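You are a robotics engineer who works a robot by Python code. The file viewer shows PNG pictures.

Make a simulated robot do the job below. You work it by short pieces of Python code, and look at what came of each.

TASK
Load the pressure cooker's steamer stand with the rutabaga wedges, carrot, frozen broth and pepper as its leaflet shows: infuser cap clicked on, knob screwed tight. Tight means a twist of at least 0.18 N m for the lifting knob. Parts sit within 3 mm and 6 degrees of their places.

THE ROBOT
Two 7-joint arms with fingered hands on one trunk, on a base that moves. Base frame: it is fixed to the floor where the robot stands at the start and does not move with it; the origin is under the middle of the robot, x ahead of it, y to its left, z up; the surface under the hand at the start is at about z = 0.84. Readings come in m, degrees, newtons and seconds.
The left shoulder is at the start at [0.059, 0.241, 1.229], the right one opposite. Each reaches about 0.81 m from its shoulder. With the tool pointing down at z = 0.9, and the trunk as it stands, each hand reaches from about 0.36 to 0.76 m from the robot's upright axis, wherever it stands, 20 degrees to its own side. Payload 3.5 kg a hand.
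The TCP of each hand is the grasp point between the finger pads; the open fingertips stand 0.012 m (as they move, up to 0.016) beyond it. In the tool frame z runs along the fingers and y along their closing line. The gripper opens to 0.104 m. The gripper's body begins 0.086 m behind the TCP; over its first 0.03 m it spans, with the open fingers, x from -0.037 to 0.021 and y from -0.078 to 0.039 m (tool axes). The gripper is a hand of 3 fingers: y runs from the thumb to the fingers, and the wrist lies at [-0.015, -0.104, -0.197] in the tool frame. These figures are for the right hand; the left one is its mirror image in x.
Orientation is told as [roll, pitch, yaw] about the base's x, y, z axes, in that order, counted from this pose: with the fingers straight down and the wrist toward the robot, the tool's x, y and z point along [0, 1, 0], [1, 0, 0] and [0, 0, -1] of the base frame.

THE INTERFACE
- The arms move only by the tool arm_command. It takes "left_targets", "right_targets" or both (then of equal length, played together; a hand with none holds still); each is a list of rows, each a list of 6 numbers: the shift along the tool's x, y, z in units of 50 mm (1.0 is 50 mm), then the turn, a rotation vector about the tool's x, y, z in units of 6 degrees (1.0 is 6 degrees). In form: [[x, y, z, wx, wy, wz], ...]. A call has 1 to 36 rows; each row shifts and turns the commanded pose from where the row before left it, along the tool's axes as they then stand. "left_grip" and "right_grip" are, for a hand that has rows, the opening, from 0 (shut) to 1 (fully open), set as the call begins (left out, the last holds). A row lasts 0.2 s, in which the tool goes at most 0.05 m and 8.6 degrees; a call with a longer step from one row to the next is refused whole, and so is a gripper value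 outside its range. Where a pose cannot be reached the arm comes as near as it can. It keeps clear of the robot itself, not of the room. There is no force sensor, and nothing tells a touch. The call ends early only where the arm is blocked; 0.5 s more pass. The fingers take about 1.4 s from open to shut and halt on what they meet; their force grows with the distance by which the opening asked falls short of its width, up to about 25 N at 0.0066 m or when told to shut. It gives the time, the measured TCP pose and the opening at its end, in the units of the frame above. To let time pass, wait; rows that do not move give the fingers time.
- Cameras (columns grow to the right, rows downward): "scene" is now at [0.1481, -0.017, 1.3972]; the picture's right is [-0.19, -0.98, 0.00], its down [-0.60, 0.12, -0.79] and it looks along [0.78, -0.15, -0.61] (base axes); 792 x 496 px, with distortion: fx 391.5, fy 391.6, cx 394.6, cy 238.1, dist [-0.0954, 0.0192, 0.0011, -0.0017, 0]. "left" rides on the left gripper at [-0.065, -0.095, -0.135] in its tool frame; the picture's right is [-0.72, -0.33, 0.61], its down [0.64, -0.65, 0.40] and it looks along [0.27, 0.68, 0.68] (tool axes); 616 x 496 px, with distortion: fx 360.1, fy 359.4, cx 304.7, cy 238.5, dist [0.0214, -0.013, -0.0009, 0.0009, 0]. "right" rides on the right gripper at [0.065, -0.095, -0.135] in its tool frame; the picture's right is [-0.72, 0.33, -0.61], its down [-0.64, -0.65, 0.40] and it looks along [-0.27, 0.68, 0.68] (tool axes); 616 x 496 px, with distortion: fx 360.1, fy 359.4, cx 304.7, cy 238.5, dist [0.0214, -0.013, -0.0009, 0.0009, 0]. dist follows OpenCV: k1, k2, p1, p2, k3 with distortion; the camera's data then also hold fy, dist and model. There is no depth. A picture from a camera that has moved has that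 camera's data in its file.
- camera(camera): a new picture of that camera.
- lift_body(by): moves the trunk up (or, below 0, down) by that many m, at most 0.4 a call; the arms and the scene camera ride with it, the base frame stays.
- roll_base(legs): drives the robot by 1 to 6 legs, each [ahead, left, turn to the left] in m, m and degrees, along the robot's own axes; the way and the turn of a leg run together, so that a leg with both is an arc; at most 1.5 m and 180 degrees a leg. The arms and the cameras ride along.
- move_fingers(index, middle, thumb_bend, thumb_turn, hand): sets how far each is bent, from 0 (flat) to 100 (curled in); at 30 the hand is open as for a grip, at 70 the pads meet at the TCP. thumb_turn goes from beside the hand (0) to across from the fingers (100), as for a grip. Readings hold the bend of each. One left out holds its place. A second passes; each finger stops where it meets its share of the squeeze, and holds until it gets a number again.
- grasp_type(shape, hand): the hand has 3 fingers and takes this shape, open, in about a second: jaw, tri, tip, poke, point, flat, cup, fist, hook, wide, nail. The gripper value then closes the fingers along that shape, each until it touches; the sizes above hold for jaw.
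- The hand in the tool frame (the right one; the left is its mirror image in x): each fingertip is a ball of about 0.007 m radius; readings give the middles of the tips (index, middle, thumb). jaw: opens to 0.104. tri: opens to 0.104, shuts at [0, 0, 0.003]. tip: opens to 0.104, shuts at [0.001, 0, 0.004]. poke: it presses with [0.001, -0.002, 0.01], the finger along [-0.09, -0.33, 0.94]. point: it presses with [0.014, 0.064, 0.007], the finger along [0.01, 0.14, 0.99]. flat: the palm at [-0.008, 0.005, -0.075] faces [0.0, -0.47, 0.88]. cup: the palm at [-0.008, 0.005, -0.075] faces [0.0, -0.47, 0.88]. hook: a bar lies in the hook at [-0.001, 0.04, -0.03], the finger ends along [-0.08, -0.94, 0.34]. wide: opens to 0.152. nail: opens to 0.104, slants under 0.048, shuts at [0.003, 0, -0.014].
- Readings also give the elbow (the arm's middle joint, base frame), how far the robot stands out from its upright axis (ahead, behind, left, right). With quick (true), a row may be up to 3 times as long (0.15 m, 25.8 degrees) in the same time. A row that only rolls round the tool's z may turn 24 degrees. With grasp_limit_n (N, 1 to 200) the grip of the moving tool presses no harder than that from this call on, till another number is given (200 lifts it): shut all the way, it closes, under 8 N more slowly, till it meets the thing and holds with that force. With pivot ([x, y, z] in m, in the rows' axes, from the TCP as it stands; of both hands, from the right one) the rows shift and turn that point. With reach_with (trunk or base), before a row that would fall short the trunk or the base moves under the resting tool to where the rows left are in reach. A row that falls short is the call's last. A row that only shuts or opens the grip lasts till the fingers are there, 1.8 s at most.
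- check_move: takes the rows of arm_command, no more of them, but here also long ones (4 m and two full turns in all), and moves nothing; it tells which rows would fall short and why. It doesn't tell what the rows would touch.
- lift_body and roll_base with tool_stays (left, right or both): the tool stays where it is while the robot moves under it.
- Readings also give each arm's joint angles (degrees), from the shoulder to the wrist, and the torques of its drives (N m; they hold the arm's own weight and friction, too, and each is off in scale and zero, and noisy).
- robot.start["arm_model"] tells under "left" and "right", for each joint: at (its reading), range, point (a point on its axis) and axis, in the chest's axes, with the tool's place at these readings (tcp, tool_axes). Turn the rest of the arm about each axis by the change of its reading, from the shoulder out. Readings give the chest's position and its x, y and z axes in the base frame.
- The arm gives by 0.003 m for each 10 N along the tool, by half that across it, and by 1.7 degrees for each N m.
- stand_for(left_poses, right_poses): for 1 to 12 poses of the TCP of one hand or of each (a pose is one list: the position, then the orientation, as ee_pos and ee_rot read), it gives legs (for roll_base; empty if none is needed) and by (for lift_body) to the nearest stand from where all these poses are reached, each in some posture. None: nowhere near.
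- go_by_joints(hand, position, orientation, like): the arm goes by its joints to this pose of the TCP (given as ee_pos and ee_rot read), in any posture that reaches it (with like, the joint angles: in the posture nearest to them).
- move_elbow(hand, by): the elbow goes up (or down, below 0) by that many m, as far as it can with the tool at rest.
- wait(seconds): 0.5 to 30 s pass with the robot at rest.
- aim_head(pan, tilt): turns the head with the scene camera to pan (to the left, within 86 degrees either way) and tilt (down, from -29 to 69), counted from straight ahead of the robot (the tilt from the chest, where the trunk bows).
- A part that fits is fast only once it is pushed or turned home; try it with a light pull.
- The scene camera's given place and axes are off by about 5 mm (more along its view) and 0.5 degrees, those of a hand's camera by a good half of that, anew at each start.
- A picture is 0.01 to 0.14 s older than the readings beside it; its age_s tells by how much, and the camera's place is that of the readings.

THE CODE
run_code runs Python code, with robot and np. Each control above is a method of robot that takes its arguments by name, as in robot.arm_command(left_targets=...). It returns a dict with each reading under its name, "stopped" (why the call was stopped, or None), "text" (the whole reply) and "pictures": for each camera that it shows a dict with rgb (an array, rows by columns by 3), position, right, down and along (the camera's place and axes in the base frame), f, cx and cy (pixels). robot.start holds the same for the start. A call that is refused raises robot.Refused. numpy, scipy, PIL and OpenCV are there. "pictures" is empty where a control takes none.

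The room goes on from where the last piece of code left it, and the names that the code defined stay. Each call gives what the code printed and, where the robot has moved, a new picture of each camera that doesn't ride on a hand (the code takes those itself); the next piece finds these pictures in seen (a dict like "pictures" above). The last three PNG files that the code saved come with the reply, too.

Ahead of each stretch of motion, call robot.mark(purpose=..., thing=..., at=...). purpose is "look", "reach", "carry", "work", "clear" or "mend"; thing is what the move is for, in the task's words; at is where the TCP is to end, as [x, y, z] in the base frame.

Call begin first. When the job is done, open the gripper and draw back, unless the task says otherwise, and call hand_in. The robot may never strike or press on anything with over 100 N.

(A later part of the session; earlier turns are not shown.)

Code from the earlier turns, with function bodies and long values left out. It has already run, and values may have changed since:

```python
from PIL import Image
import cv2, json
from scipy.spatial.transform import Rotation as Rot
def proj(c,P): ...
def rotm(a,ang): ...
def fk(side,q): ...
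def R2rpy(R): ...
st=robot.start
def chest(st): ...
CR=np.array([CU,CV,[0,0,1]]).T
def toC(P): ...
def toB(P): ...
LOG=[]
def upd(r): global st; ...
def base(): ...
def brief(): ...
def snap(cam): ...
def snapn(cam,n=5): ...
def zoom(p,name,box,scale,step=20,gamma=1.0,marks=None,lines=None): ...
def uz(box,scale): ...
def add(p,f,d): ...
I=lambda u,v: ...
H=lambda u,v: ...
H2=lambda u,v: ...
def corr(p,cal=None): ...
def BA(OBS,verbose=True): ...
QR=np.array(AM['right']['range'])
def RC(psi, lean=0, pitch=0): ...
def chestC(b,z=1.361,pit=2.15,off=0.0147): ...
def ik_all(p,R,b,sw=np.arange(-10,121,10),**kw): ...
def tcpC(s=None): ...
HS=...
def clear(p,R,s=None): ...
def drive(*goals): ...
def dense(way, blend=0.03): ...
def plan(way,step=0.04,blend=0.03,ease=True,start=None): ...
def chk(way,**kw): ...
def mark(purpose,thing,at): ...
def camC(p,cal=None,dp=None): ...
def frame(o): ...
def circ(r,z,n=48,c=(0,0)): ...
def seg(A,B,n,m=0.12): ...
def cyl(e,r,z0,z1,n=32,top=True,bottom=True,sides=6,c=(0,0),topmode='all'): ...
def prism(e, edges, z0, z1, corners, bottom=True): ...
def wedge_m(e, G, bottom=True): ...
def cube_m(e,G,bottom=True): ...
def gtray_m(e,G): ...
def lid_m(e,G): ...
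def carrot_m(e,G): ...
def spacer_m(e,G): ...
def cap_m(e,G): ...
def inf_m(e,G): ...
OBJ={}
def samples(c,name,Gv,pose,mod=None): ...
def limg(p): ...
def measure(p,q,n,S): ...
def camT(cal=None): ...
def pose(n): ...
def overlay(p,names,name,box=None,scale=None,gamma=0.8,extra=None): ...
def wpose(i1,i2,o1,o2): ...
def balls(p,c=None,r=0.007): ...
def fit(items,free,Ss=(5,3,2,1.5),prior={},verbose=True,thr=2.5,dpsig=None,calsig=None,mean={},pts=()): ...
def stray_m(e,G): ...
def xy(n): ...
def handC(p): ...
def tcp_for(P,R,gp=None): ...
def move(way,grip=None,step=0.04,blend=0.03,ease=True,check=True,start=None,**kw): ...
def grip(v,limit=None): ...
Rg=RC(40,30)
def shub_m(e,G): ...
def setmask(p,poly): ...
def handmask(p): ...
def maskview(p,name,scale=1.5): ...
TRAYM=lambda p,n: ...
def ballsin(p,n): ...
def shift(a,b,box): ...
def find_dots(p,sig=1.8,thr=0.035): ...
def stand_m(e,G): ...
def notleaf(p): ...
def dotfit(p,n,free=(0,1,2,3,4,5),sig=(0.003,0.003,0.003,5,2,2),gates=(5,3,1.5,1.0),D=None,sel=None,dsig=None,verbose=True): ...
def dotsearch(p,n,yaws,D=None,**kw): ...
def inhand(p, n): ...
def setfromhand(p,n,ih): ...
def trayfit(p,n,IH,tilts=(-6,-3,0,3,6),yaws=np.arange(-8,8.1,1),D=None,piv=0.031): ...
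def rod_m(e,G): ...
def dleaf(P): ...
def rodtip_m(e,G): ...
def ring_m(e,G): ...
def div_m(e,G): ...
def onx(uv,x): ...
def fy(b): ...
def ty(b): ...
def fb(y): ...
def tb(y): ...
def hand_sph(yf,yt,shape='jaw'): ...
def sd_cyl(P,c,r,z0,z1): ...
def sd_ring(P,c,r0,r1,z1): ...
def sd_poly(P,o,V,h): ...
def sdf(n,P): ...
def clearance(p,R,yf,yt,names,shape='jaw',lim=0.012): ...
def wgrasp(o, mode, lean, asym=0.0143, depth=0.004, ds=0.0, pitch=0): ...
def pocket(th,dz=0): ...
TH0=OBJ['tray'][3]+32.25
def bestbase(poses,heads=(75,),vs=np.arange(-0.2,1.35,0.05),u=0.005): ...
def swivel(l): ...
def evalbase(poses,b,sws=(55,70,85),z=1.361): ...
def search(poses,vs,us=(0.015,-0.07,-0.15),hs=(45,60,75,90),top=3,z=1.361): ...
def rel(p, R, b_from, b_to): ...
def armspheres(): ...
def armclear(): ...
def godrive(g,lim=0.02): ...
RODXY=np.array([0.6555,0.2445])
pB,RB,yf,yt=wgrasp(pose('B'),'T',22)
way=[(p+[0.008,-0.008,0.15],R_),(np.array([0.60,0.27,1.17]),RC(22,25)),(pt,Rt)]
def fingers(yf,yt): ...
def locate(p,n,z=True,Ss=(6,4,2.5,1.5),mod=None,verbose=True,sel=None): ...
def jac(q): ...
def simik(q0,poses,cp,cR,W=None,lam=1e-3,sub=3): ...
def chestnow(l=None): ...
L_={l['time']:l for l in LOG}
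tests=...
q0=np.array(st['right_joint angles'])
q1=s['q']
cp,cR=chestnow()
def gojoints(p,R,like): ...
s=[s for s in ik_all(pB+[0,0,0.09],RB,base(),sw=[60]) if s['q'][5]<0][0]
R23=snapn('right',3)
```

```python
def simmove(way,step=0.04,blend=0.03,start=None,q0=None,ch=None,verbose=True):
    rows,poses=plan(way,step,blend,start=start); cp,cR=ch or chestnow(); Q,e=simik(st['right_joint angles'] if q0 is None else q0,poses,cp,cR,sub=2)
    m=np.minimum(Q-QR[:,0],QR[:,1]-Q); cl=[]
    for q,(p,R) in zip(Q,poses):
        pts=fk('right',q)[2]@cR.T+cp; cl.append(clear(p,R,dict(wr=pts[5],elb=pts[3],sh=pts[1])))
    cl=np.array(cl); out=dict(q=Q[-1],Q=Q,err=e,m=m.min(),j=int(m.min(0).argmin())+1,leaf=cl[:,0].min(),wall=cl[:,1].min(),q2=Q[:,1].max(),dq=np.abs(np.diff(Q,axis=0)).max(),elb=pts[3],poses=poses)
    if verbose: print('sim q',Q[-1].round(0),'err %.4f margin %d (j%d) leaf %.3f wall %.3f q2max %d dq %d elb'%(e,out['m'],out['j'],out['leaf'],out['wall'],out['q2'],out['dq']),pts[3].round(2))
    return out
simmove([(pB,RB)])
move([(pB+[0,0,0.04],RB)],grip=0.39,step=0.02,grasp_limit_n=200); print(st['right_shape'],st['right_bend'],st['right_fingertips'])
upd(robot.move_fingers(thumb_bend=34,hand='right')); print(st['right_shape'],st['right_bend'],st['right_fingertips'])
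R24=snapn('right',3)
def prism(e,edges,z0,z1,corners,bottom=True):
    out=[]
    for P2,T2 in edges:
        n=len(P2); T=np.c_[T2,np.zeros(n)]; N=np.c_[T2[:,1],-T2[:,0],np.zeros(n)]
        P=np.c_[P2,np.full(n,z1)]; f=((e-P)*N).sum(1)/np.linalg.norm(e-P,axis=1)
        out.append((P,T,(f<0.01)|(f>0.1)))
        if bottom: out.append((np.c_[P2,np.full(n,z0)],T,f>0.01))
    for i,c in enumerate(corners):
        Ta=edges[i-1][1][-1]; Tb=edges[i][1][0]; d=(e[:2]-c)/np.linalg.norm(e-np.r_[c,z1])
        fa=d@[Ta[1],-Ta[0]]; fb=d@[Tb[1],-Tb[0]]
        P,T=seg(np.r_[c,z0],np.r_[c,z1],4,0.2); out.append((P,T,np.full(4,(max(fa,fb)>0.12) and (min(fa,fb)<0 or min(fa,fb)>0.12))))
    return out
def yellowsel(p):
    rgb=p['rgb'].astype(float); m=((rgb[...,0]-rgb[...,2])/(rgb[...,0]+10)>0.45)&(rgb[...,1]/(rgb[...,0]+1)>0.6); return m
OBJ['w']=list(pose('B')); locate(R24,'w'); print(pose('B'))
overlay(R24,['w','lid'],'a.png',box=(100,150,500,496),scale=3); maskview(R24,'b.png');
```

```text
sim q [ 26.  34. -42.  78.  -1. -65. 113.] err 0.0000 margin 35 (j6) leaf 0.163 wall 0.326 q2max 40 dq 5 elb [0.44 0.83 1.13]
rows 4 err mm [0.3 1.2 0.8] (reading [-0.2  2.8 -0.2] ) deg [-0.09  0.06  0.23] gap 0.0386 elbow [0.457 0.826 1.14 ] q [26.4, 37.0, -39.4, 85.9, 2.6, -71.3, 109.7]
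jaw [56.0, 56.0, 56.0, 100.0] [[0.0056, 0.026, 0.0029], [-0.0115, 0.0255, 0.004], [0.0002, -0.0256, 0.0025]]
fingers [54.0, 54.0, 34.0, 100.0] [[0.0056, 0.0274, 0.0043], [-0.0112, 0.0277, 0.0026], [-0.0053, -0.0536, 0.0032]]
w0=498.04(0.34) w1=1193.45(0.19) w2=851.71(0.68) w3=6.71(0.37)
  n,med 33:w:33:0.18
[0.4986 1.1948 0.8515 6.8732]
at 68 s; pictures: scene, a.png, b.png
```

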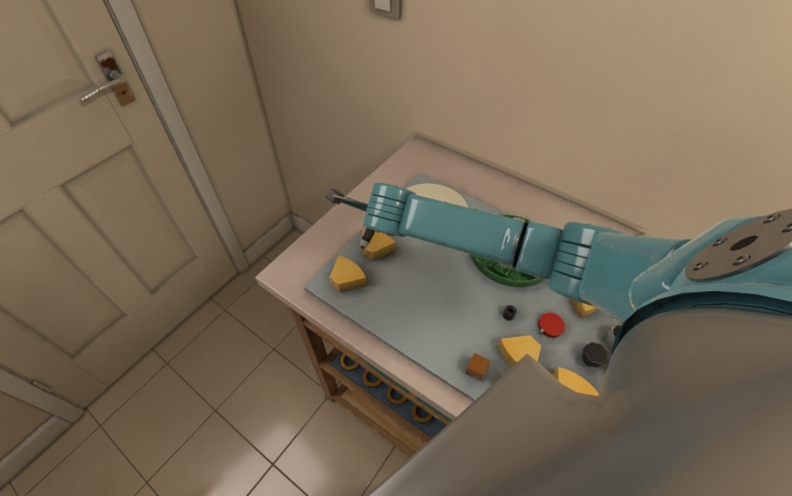

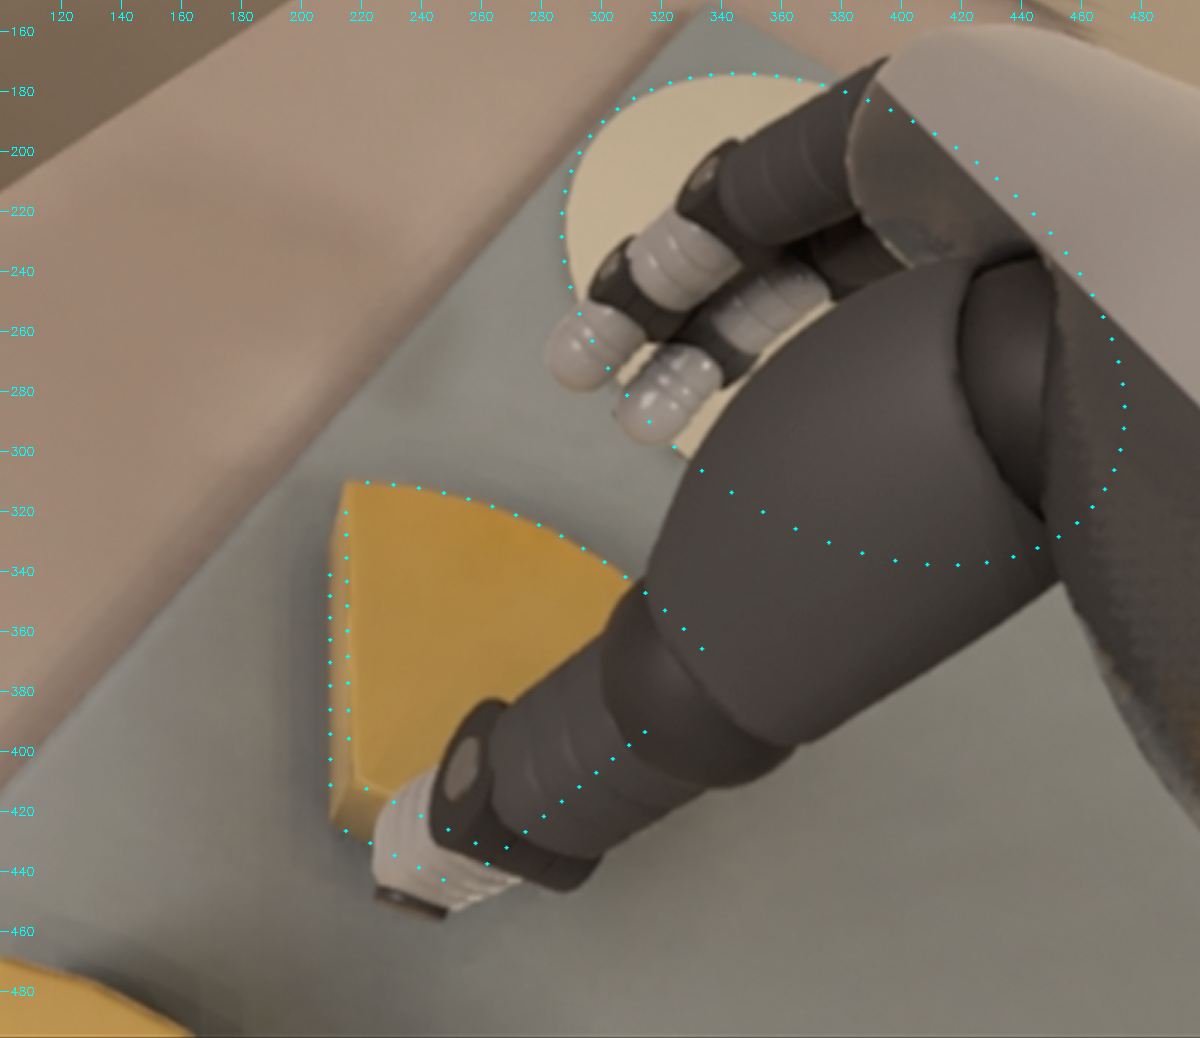

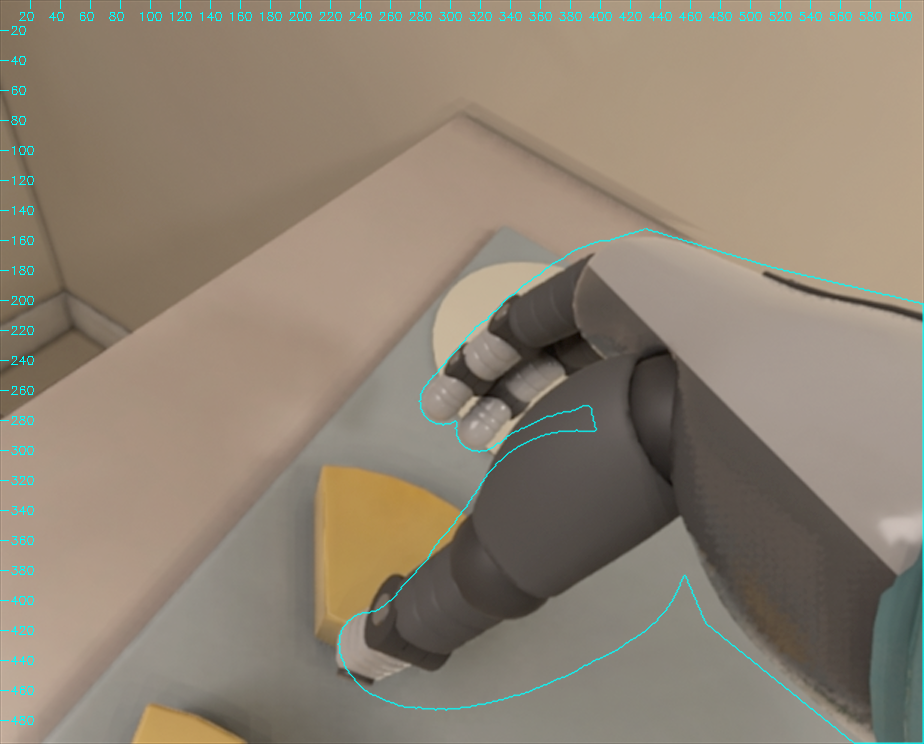

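```python
def handmask(p):
    if 'mask' in p: return p['mask']
    m=np.zeros(p['rgb'].shape[:2],np.uint8)
    if p['cam']=='right' and p.get('st'):
        cv2.fillPoly(m,[np.int32([[378,195],[392,164],[430,152],[515,178],[616,202],[616,496],[570,496],[505,455],[465,405],[448,348],[400,300],[385,235]])],1)
        T=np.array(p['st']['right_fingertips']); c=camT(); sh='jaw' if T[1][2]>-0.02 else 'tip'; H=hand_sph(T[0][1],T[2][1],sh)
        if sh=='jaw': H['middle']=hand_sph(T[1][1],T[2][1],sh)['middle']
        H['thumb'][:,0]+=(T[2][0]-0.001)*np.clip(1+H['thumb'][:,2]/0.09,0,1)
        for k in('index','middle','thumb'):
            for S in H[k]:
                q=proj(c,S[:3]); cv2.circle(m,(int(round(q[0])),int(round(q[1]))),int(S[3]*360/((S[:3]-c['position'])@c['along']))+4,1,-1)
    p['mask']=m; return m
def wgrasp(o,mode,lean,asym=0.0143,depth=0.0042,ds=0.0,pitch=0,xt=None):
    psi=o[3]+(0 if mode=='T' else 180); R=RC(psi,lean,pitch); yc=-asym if mode=='T' else asym
    xt=(-0.0035 if mode=='T' else 0.001) if xt is None else xt
    tips=np.array([[0.0057,yc+0.0335,0.004],[-0.0112,yc+0.0335,0.004],[xt,yc-0.0335,0.003]])@R.T
    s=np.array([-np.sin(np.radians(psi)),np.cos(np.radians(psi)),0]); mid=(tips[0]+tips[1])/4+tips[2]/2
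    p=np.array([o[0],o[1],0])-mid*[1,1,0]+s*ds; p[2]=o[2]+0.0286-depth-tips[:,2].max()
    return p,R,yc+0.0335,yc-0.0335
R24.pop('mask'); locate(R24,'w',Ss=(2,1.5))
pW,RW,yf,yt=wgrasp(pose('w'),'T',22)
move([(pW+[0,0,0.015],RW),(pW,RW)],step=0.015,start=handC(R24))
R25=snapn('right',3); locate(R25,'w')
def tipsin(p,n):
    pp,R_=handC(p); t,Ro=frame(pose(n)); print('  tips in part frame',[(Ro.T@(pp+R_@np.array(T)-t)*1000).round(1).tolist() for T in p['st']['right_fingertips']])
tipsin(R25,'w'); overlay(R25,['w'],'a.png',box=(150,180,450,480),scale=3.6); maskview(R25,'b.png');
```

```text
w0=497.95(0.33) w1=1193.40(0.18) w2=851.91(0.64) w3=6.71(0.35)
  n,med 33:w:35:0.18
rows 4 err mm [ 2.2 -1.4  0.4] (reading [ 2.2 -0.6 -1. ] ) deg [ 0.04 -0.03 -0.05] gap 0.0672 elbow [0.443 0.829 1.129] q [26.0, 34.3, -41.7, 78.1, -0.5, -65.4, 113.1]
w0=498.80(0.26) w1=1193.51(0.14) w2=852.56(0.46) w3=6.88(0.24)
  n,med 34:w:37:0.14
  tips in part frame [[42.9, 6.6, 23.8], [43.2, -9.6, 19.1], [-38.1, -3.7, 20.7]]
at 69 s; pictures: scene, a.png, b.png
```

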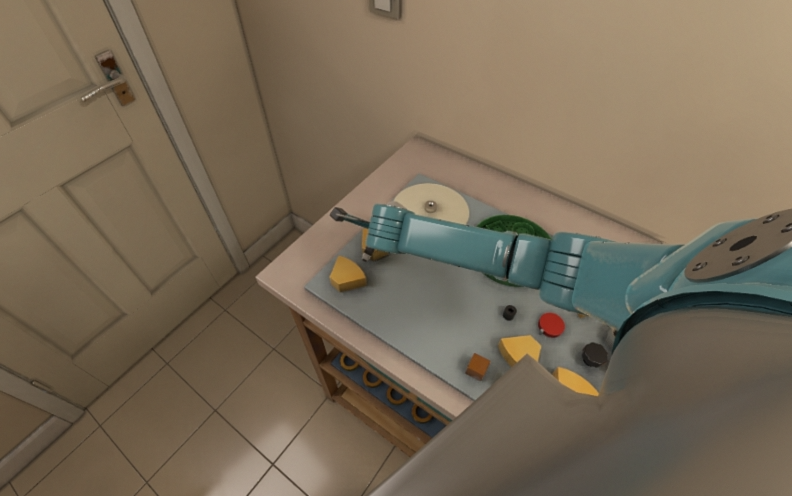

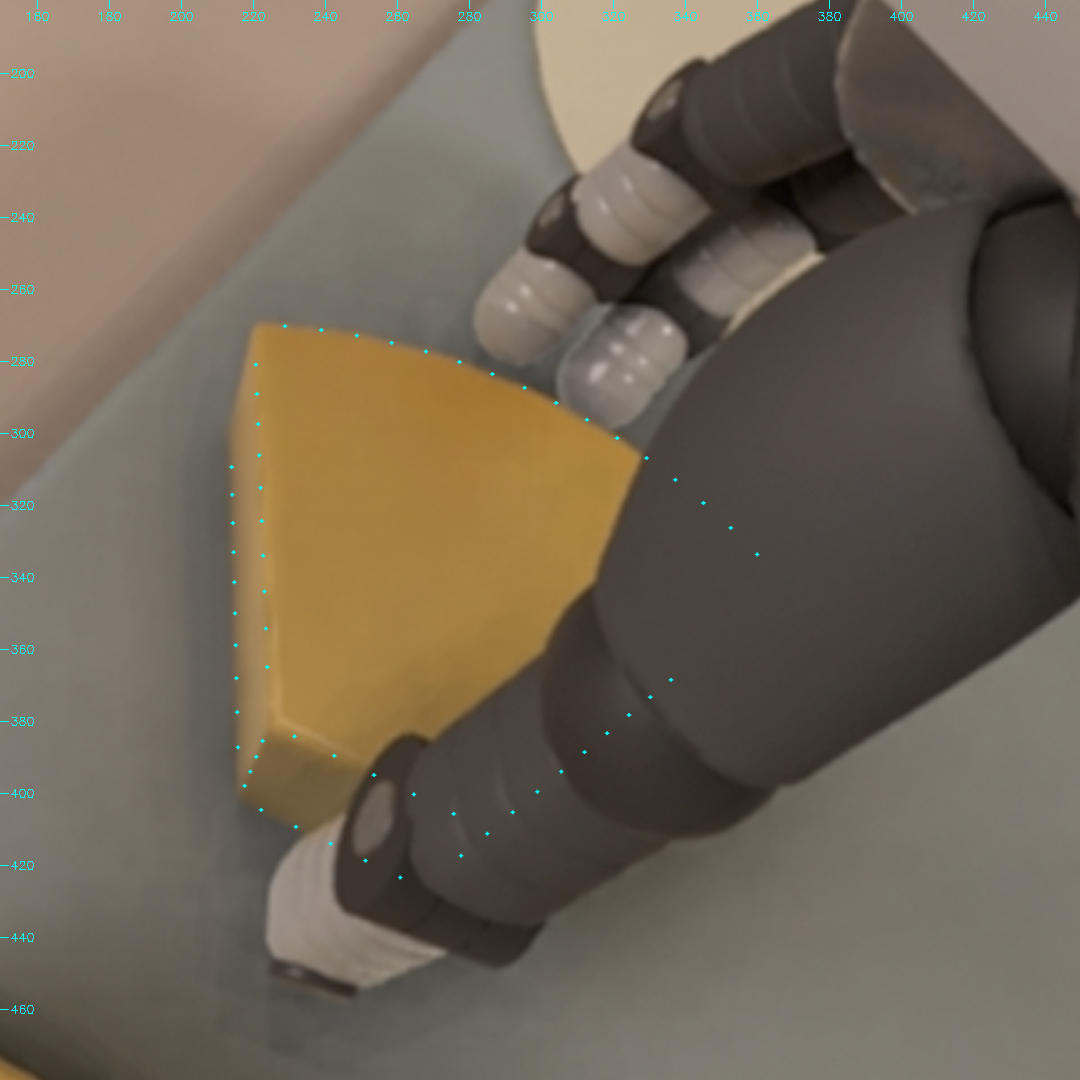

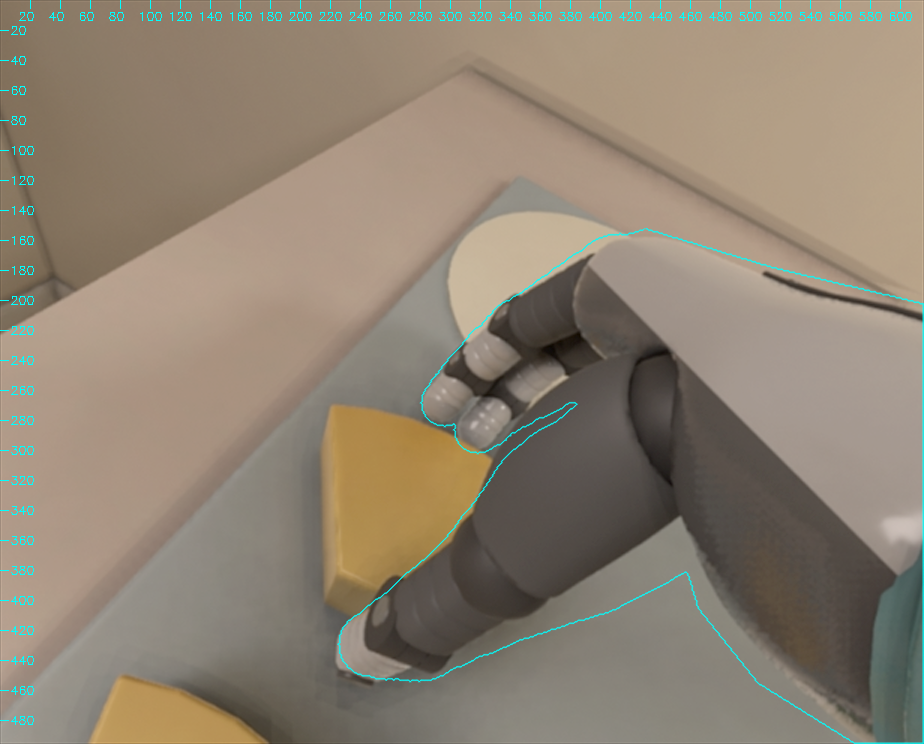

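```python
upd(robot.move_fingers(index=64,middle=64,thumb_bend=40.5,hand='right')); print(st['right_bend'],st['right_fingertips'],st['right_finger_gap'])
R26=snapn('right',3); OBJ['w']=list(pose('w'))[:4]+[0,0]
W6=[('w',i) for i in range(6)]
fit([(R26,'w')],W6,Ss=(6,4,2.5,1.5),prior={('w',2):0.0007,('w',4):1,('w',5):1})
tipsin(R26,'w'); overlay(R26,['w'],'a.png',box=(150,180,450,480),scale=3.6);
```

```text
[67.0, 66.0, 39.0, 100.0] [[0.0057, 0.0118, 0.0024], [-0.0104, 0.0117, 0.0031], [-0.0024, -0.0524, 0.0019]] 0.0503
w0=495.04(0.45) w1=1193.56(0.25) w2=852.36(0.63) w3=5.91(0.38) w4=-0.20(0.45) w5=-0.03(0.49)
  n,med 35:w:27:0.11
  tips in part frame [[30.8, 6.1, 25.5], [30.9, -8.5, 18.8], [-33.3, -2.4, 22.9]]
at 70 s; pictures: scene, a.png
```

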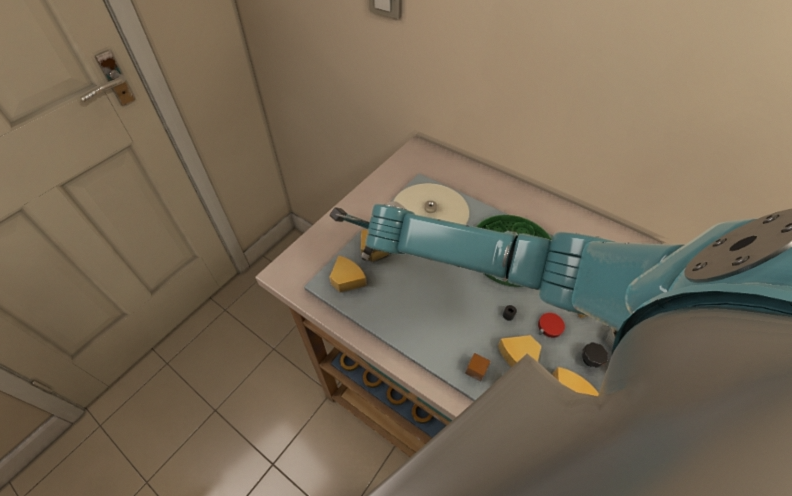

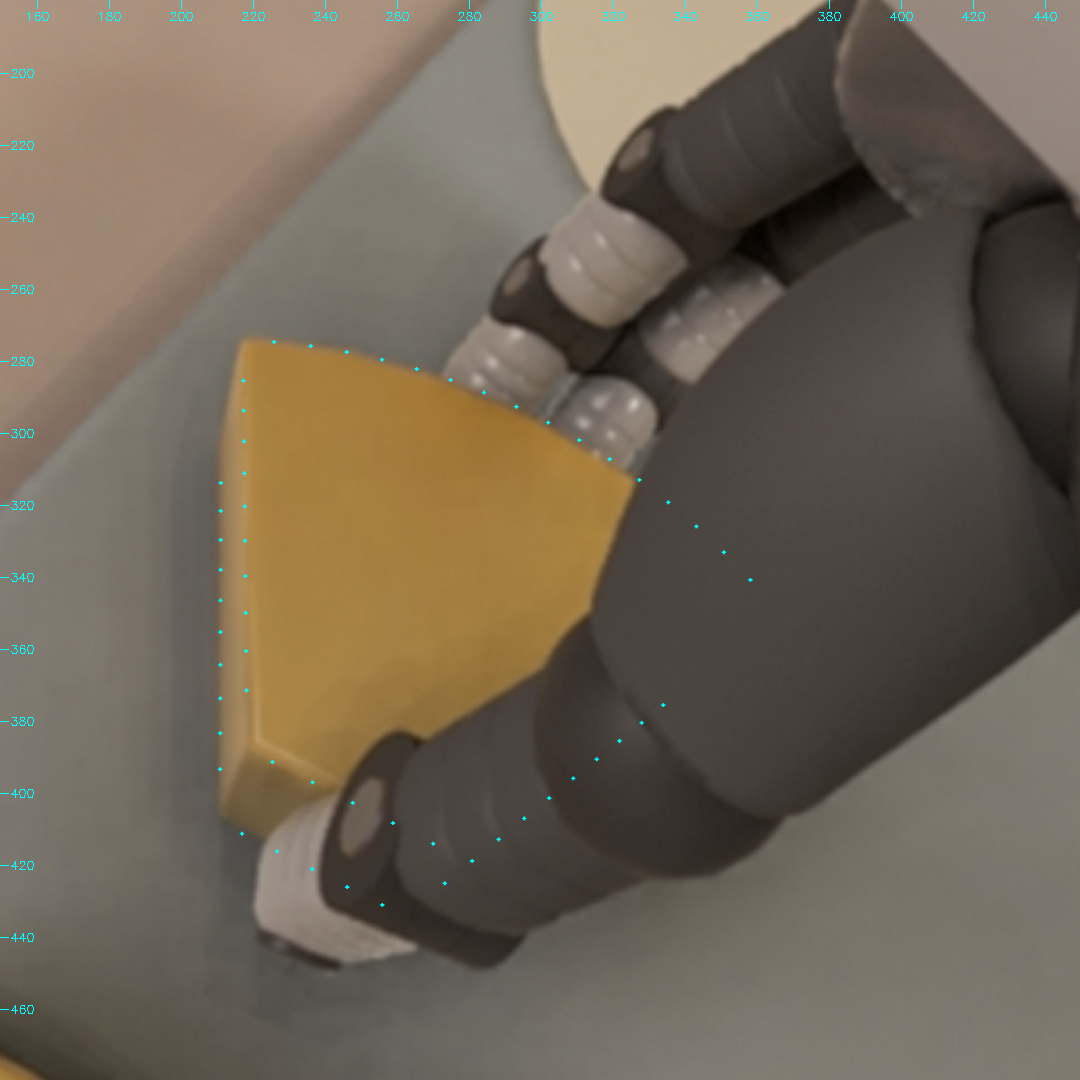

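```python
IH=inhand(R26,'w')
def handfor(o,IH):
    t,Ro=frame(o); R=Ro@IH[1].T; return t-R@IH[0],R
def sweep(q,p,R,b,g):
    cp,cR=chestC(b); pts=fk('right',q)[2]@cR.T+cp; t=np.linspace(0,1,7)[:,None]
    P=np.r_[[p+R@np.array(c) for c,r in HS],[p+[0,0,-0.0]],pts[5]*(1-t)+pts[3]*t,pts[3]*(1-t)+pts[1]*t]; r=np.r_[[r for c,r in HS],[0.04],[0.055]*6,[0.07]*8]; m=[9,9,9]; b=np.array(b,float); g=np.array(g,float)
    for t in np.linspace(0,1,40):
        bb=b*(1-t)+g*t; Q=np.r_[bb[:2],0]+(P-np.r_[b[:2],0])@rotm([0,0,1],np.radians(bb[2]-b[2])).T
        m=np.minimum(m,[(dleaf(Q)-r).min(),(0.905-Q[:,0]-r).min(),(sd_cyl(Q,RODXY,0.005,0,1.011)-r).min()])
    return m
def simtrip(first,g,over,down,verbose=True,q0=None,b=None,start=None):
    # first: waypoints at the present base; over: pose (world) at arrival; down: waypoints after the drive
    b=base() if b is None else b; pt,Rt=rel(*over,b,g); a=simmove(first+[(pt,Rt)],blend=0.05,verbose=verbose,q0=q0,ch=chestC(b),start=start); sw=sweep(a['q'],pt,Rt,b,g)
    c=simmove(down,start=over,q0=a['q'],ch=chestC(g),verbose=verbose)
    if verbose: print('sweep',sw.round(3))
    return dict(a=a,c=c,sw=sw,way=first+[(pt,Rt)],m=min(a['m'],c['m']),leaf=min(a['leaf'],c['leaf'],sw[0]),wall=min(a['wall'],c['wall'],sw[1]),rod=sw[2],err=max(a['err'],c['err']),q2=max(a['q2'],c['q2']),dq=max(a['dq'],c['dq']),q=c['q'])
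p,R_=handC(R26); pP,RP=handfor(pocket(TH0,0.006),IH); print(pP)
for g in([0.015,0.10,75],[0.015,0.05,75],[0.015,0.15,60]):
  for zt in(1.07,1.12):
    print(g,zt); T=simtrip([(p+[0,0,0.06],R_)],g,(np.r_[pP[:2],zt],RP),[(pP,RP)])
```

```text
[0.7053 0.3016 0.894 ]
[0.015, 0.1, 75] 1.07
sim q [-29. 119. -39.  83.  57.  29.  93.] err 0.0000 margin 28 (j2) leaf 0.116 wall 0.128 q2max 118 dq 19 elb [0.54 0.76 1.46]
sim q [-55.  98.  -1.  74.  35.  18.  98.] err 0.0735 margin 10 (j1) leaf 0.103 wall 0.135 q2max 118 dq 16 elb [0.56 0.04 1.36]
sweep [0.155 0.128 0.052]
[0.015, 0.1, 75] 1.12
sim q [-22. 126. -45.  86.  55.  32.  99.] err 0.0000 margin 21 (j2) leaf 0.119 wall 0.128 q2max 125 dq 19 elb [0.53 0.76 1.5 ]
sim q [-64. 103.   1.  71.  48.  23.  91.] err 0.0713 margin 2 (j1) leaf 0.103 wall 0.135 q2max 125 dq 16 elb [0.56 0.07 1.36]
sweep [0.17  0.128 0.09 ]
[0.015, 0.05, 75] 1.07
sim q [ 15.  94. -41.  79. 128. -25.  -4.] err 0.0000 margin 35 (j5) leaf 0.121 wall 0.126 q2max 94 dq 41 elb [0.55 0.69 1.37]
sim q [ 17.  64. -37.  48. 129. -27. -31.] err 0.0000 margin 35 (j5) leaf 0.100 wall 0.135 q2max 94 dq 8 elb [0.53 0.01 1.22]
sweep [0.155 0.126 0.052]
[0.015, 0.05, 75] 1.12
sim q [ 21.  99. -43.  82. 126. -29.   1.] err 0.0000 margin 37 (j5) leaf 0.124 wall 0.126 q2max 99 dq 32 elb [0.55 0.68 1.39]
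sim q [ 19.  64. -42.  48. 133. -26. -33.] err 0.0000 margin 30 (j5) leaf 0.101 wall 0.135 q2max 99 dq 8 elb [0.53 0.01 1.23]
sweep [0.17  0.126 0.09 ]
[0.015, 0.15, 60] 1.07
sim q [ 28.  78. -35.  77. 105. -42.  -0.] err 0.0000 margin 41 (j6) leaf 0.129 wall 0.153 q2max 78 dq 23 elb [0.55 0.72 1.3 ]
sim q [ 27.  54. -33.  45. 110. -38. -32.] err 0.0000 margin 43 (j4) leaf 0.076 wall 0.135 q2max 78 dq 8 elb [0.49 0.03 1.2 ]
sweep [0.129 0.135 0.052]
[0.015, 0.15, 60] 1.12
sim q [ 29.  81. -30.  80. 103. -48.   4.] err 0.0000 margin 40 (j6) leaf 0.132 wall 0.153 q2max 81 dq 21 elb [0.56 0.72 1.32]
sim q [ 26.  53. -30.  45. 108. -39. -31.] err 0.0000 margin 43 (j4) leaf 0.075 wall 0.135 q2max 81 dq 9 elb [0.49 0.03 1.19]
sweep [0.146 0.135 0.09 ]
at 70 s; pictures: none, as the robot has not moved
```

```python
g=[0.015,0.15,60]; T=simtrip([(p+[0,0,0.06],R_)],g,(np.r_[pP[:2],1.08],RP),[(pP,RP)]); print(T['a']['Q'].round(0))
mark("carry","rutabaga wedge",pP)
move(T['way'],step=0.04,blend=0.05,start=(p,R_)); print(armclear(),st['right_bend'])
R27=snapn('right',2); setfromhand(R27,'w',IH)
fit([(R27,'w')],W6,Ss=(4,2.5,1.5),prior={('w',2):0.002,('w',4):3,('w',5):3}); tipsin(R27,'w')
a=zoom(R26,None,(190,240,370,450),3.5); b=overlay(R27,['w'],None,box=(190,240,370,450),scale=3.5); Image.fromarray(np.hstack([a,b])).save('a.png')
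```

```text
sim q [ 28.  79. -34.  78. 104. -43.   1.] err 0.0000 margin 41 (j6) leaf 0.130 wall 0.153 q2max 79 dq 22 elb [0.55 0.72 1.31]
sim q [ 27.  54. -32.  45. 110. -38. -32.] err 0.0000 margin 43 (j4) leaf 0.076 wall 0.135 q2max 79 dq 9 elb [0.49 0.03 1.2 ]
sweep [0.133 0.135 0.059]
[[ 26.  34. -42.  78.  -1. -65. 113.]
 [ 26.  36. -41.  83.   1. -69. 112.]
 [ 26.  39. -39.  90.   4. -74. 110.]
 [ 25.  46. -38.  95.  10. -70. 105.]
 [ 23.  53. -37.  97.  17. -63.  99.]
 [ 23.  60. -36.  98.  25. -56.  92.]
 [ 22.  66. -36.  98.  35. -48.  83.]
 [ 23.  72. -37.  96.  47. -40.  71.]
 [ 25.  77. -38.  92.  64. -35.  53.]
 [ 27.  79. -38.  87.  83. -34.  30.]
 [ 28.  80. -36.  81.  99. -39.   9.]
 [ 28.  79. -34.  78. 104. -43.   1.]]
rows 11 err mm [-1.3  0.2  0.5] (reading [-0.2  0.2  0.8] ) deg [ 0.23  0.07 -0.18] gap 0.0502 elbow [0.554 0.722 1.301] q [28.1, 78.5, -32.9, 77.9, 103.0, -43.3, 1.2]
(0.171, 0.154) [66.0, 66.0, 39.0, 100.0]
w0=645.02(0.17) w1=1082.80(1.04) w2=1053.25(1.38) w3=62.69(0.45) w4=0.46(1.05) w5=0.12(0.43)
  n,med 36:w:28:0.27
  tips in part frame [[31.3, 7.1, 26.9], [30.6, -8.5, 20.5], [-33.6, -0.7, 23.4]]
at 73 s; pictures: scene, a.png
```

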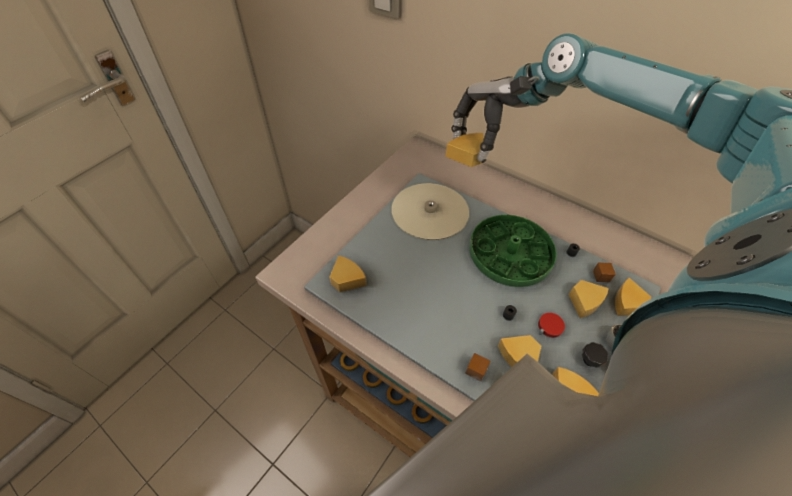

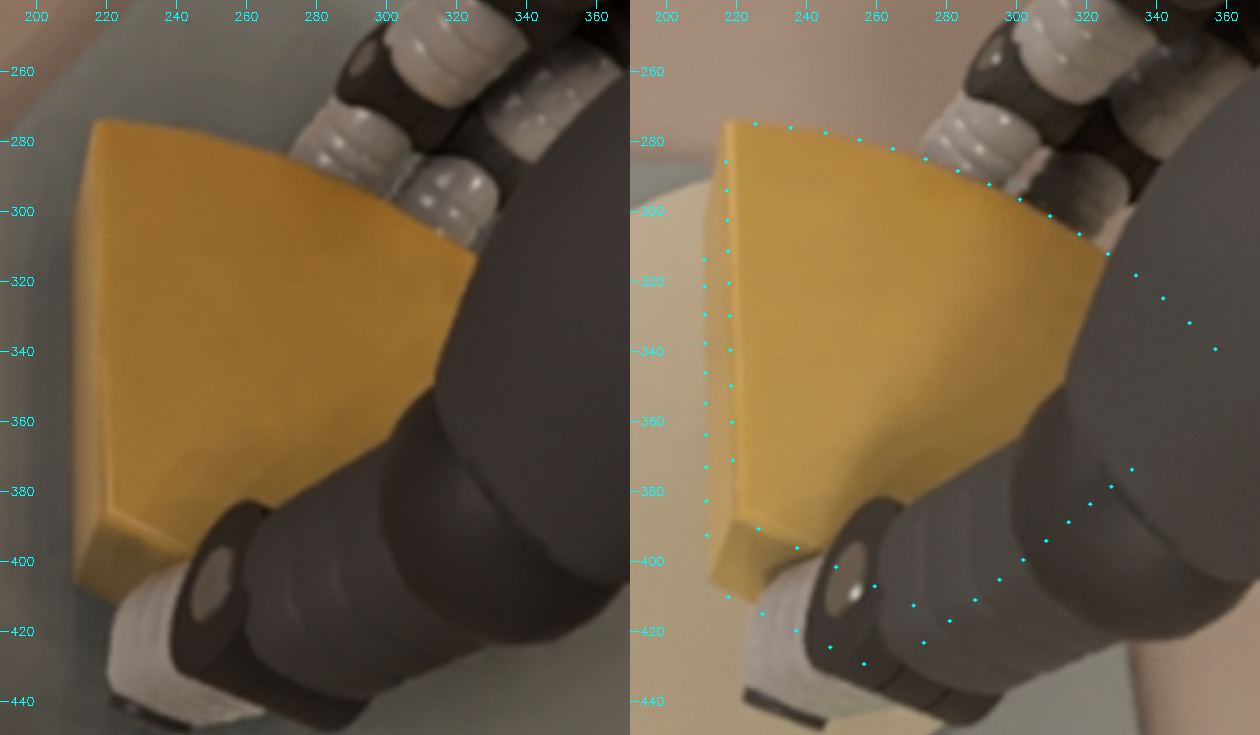

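```python
godrive(g)
R28=snapn('right',2)
pP,RP=handfor(pocket(TH0,0.006),IH); simmove([(pP+[0,0,0.04],RP)],start=handC(R28))
move([(pP+[0,0,0.16],RP),(pP+[0,0,0.04],RP)],step=0.03,start=handC(R28)); print(armclear())
R29=snapn('right',3)
def inwedge(p,IH,n='w',Ss=(3,2,1.5),sp=0.0005,sa=0.7,sel=None):
    setfromhand(p,n,IH); fit([(p,n,wedge_m,sel)],[(n,i) for i in range(6)],Ss=Ss,prior={(n,0):sp*1.5,(n,1):sp*1.5,(n,2):sp,(n,3):sa*2,(n,4):sa,(n,5):sa})
inwedge(R29,IH)
OBJ['u']=list(OBJ['tray']); dotfit(R29,'u',sig=(0.002,0.002,0.001,2,0.5,0.5))
overlay(R29,['w','u',('u',div_m),('u',ring_m)],'a.png',box=(0,100,616,496),scale=2.4);
```

```text
sweep clearance leaf, wall, rod [0.128 0.135 0.037]
base [ 0.009  0.144 60.2  ]
sim q [ 25.  60. -33.  56. 106. -38. -21.] err 0.0000 margin 53 (j4) leaf 0.099 wall 0.135 q2max 78 dq 6 elb [0.5  0.   1.22]
rows 6 err mm [-2.7  1.9 -0.4] (reading [-1.6  1.7  0.7] ) deg [-0.1  -0.06  0.09] gap 0.0502 elbow [0.501 0.004 1.217] q [24.6, 59.6, -32.0, 56.9, 103.8, -37.8, -19.2]
(0.097, 0.136)
w0=689.90(0.13) w1=288.94(0.27) w2=907.93(0.40) w3=49.43(0.28) w4=-0.17(0.45) w5=0.75(0.28)
  n,med 38:w:29:0.19
dots 38 u 41 of 75 med 0.21 [654.23 245.22 858.33] [16.72  0.21  0.1 ] sd [0.05 0.05 0.22 0.05 0.24 0.24]
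at 79 s; pictures: scene, a.png
```

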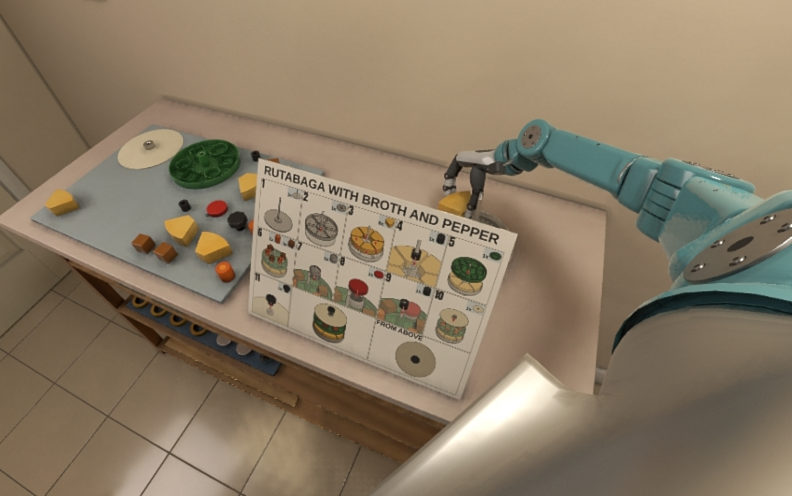

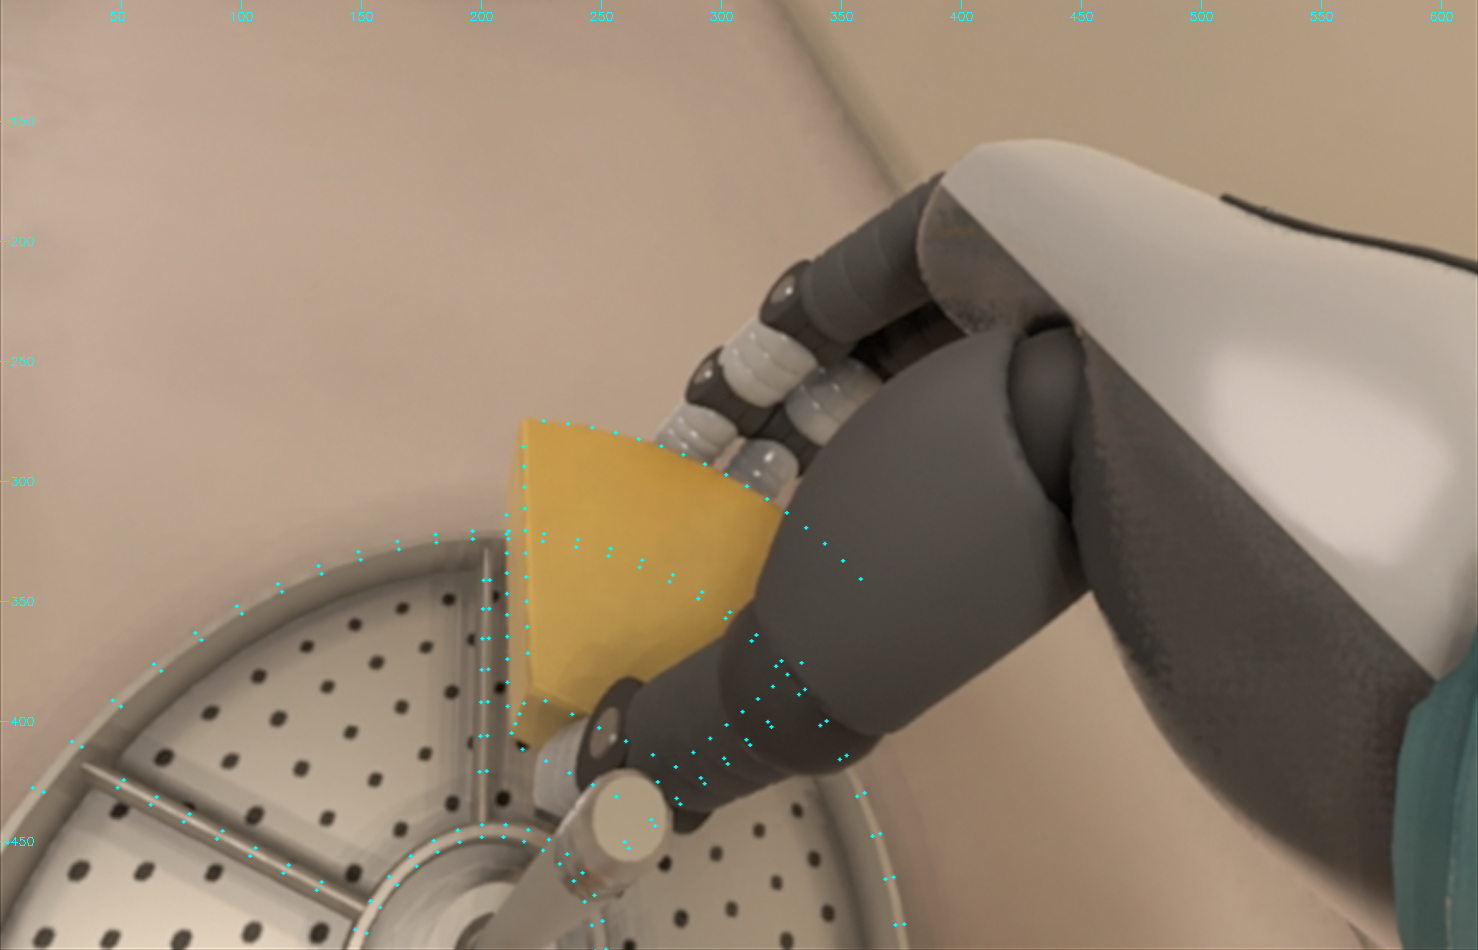

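```python
def pocket_in(n,k,dz=0):   # pose of pocket k of tray pose n
    t,R=frame(pose(n)); a=np.radians(32.25+60*k); c=t+R@np.array([0.0565*np.cos(a),0.0565*np.sin(a),0.003]); o=pose(n)
    return np.array([c[0],c[1],c[2]+dz,o[3]+32.25+60*k,o[4],o[5]])
def woff(k,n='w',tr='u'):
    t,R=frame(pocket_in(tr,k)); tw,Rw=frame(pose(n)); e=R.T@(tw-t)*1000; r=np.degrees(Rot.from_matrix(R.T@Rw).as_rotvec())
    print('  in pocket %d: radial, tangential, height mm'%k,e.round(1),'deg',r.round(1)); return e,r
woff(0); IH1=inhand(R29,'w')
pP,RP=handfor(pocket_in('u',0,0.020),IH1)
move([(pP,RP)],step=0.012,start=handC(R29))
R30=snapn('right',3); inwedge(R30,IH); dotfit(R30,'u',sig=(0.002,0.002,0.001,2,0.5,0.5)); woff(0)
overlay(R30,['w','u',('u',div_m),('u',ring_m)],'a.png',box=(0,200,450,496),scale=3.2);
```

```text
in pocket 0: radial, tangential, height mm [-0.   2.  46.5] deg [0.2 0.7 0.5]
rows 4 err mm [ 1.  -1.9 -1.2] (reading [ 1.1 -1.1 -1.8] ) deg [-0.19  0.16 -0.11] gap 0.0502 elbow [0.496 0.017 1.198] q [24.9, 55.2, -30.3, 50.2, 105.0, -37.5, -25.9]
w0=692.39(0.16) w1=286.07(0.32) w2=880.15(0.43) w3=49.15(0.27) w4=-0.19(0.46) w5=0.15(0.26)
  n,med 39:w:31:0.20
dots 39 u 41 of 62 med 0.16 [654.49 244.27 857.62] [16.57  0.32 -0.06] sd [0.04 0.04 0.17 0.04 0.18 0.19]
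  in pocket 0: radial, tangential, height mm [ 0.  -0.9 19.3] deg [-0.2  0.5  0.3]
at 80 s; pictures: scene, a.png
```

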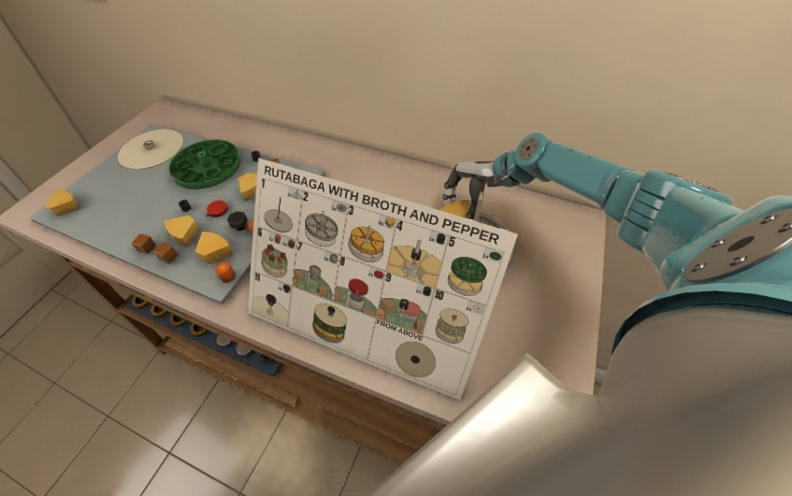

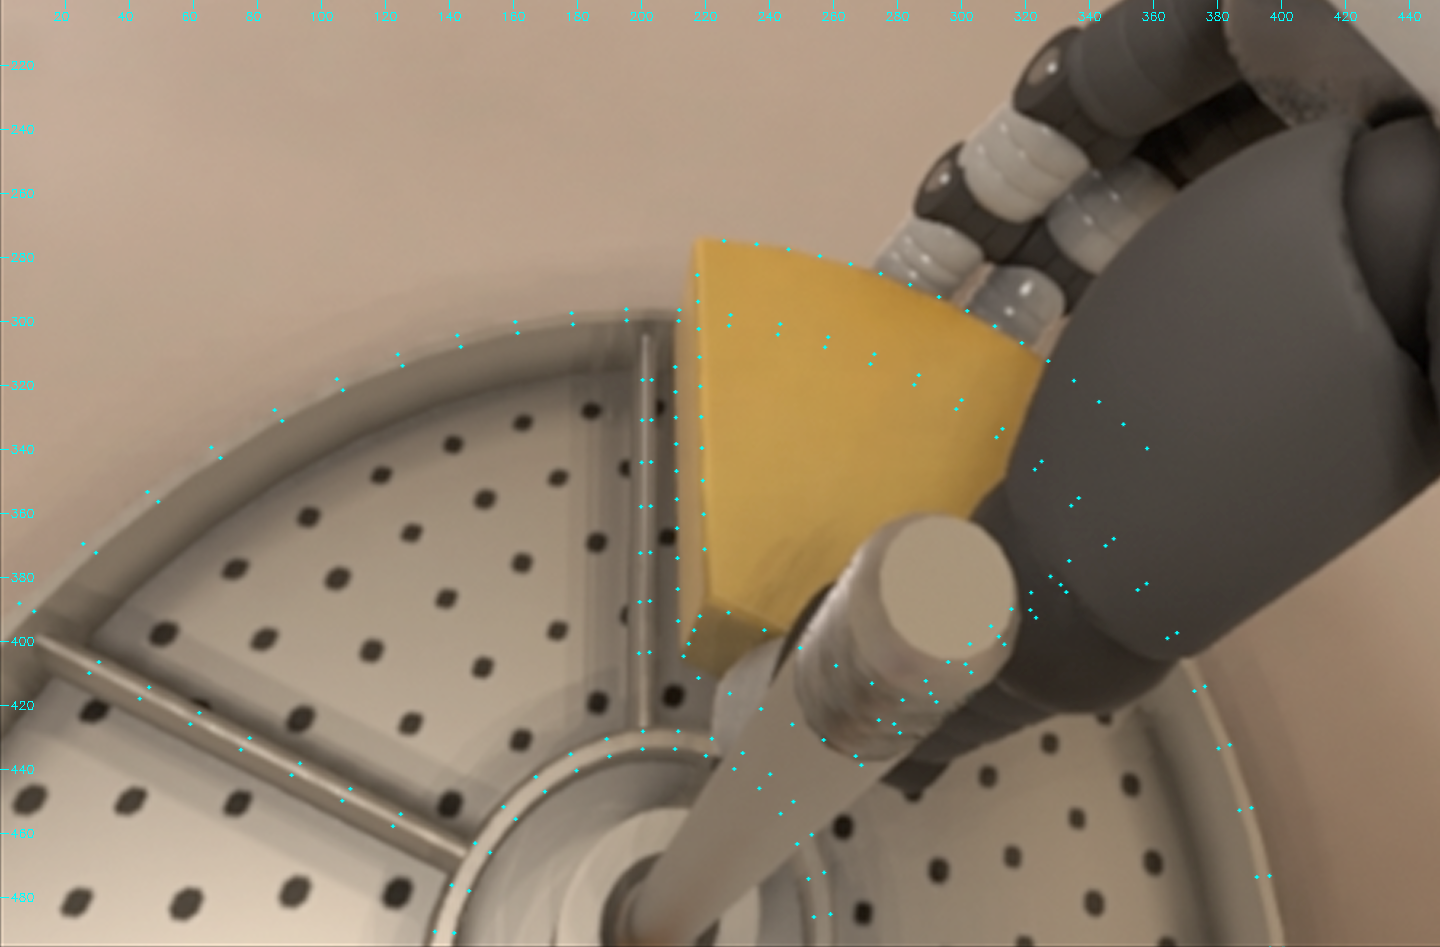

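```python
IH1=inhand(R30,'w'); pP,RP=handfor(pocket_in('u',0,0.005),IH1); p,R_=handC(R30)
move([(p+(pP-p)*[0.7,0.7,1],R_)],step=0.006,start=(p,R_))
R31=snapn('right',2); inwedge(R31,IH,sel=lambda P,q:q[:,0]<270); dotfit(R31,'u',sig=(0.002,0.002,0.001,2,0.5,0.5)); e,r=woff(0)
overlay(R31,['w','u',('u',div_m),('u',ring_m)],'a.png',box=(0,200,450,496),scale=2.5)
if abs(e[:2]).max()<2 and e[2]<8:
    mark("clear","rutabaga wedge",pP+[0,0,0.18])
    upd(robot.move_fingers(index=59,middle=59,thumb_bend=33,hand='right')); print(st['right_bend'],st['right_fingertips'])
    R32=snapn('right',3); dotfit(R32,'u',sig=(0.002,0.002,0.001,2,0.5,0.5))
    OBJ['w']=list(pocket_in('u',0)); fit([(R32,'w',wedge_m,lambda P,q:q[:,0]<285)],[('w',0),('w',1),('w',3)],Ss=(6,4,2.5,1.5)); woff(0)
    overlay(R32,['w','u',('u',div_m),('u',ring_m)],'b.png',box=(0,200,450,496),scale=3.2);
```

```text
rows 4 err mm [1.8 0.2 1. ] (reading [1.1 1.1 0.3] ) deg [-0.11  0.07  0.09] gap 0.0502 elbow [0.487 0.027 1.19 ] q [25.8, 52.6, -29.4, 45.9, 105.6, -38.1, -29.9]
w0=693.73(0.18) w1=286.39(0.32) w2=867.15(0.43) w3=48.86(0.26) w4=-0.14(0.47) w5=-0.31(0.31)
  n,med 40:w:30:0.29
dots 40 u 35 of 58 med 0.19 [655.75 245.09 858.28] [16.58  0.32 -0.01] sd [0.05 0.04 0.17 0.04 0.19 0.2 ]
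  in pocket 0: radial, tangential, height mm [-0.4 -1.4  5.6] deg [-0.5  0.2  0. ]
[59.0, 59.0, 32.0, 100.0] [[0.0062, 0.0209, 0.0042], [-0.0112, 0.0207, 0.0041], [-0.0054, -0.0534, 0.0034]]
dots 41 u 33 of 54 med 0.27 [655.85 245.   858.63] [16.13 -1.04  0.94] sd [0.05 0.05 0.18 0.05 0.22 0.21]
w0=693.04(0.10) w1=289.60(0.17) w3=49.31(0.34)
  n,med 41:w:32:0.65
  in pocket 0: radial, tangential, height mm [1.5 1.8 0. ] deg [-0.   0.   0.9]
at 82 s; pictures: scene, a.png, b.png
```

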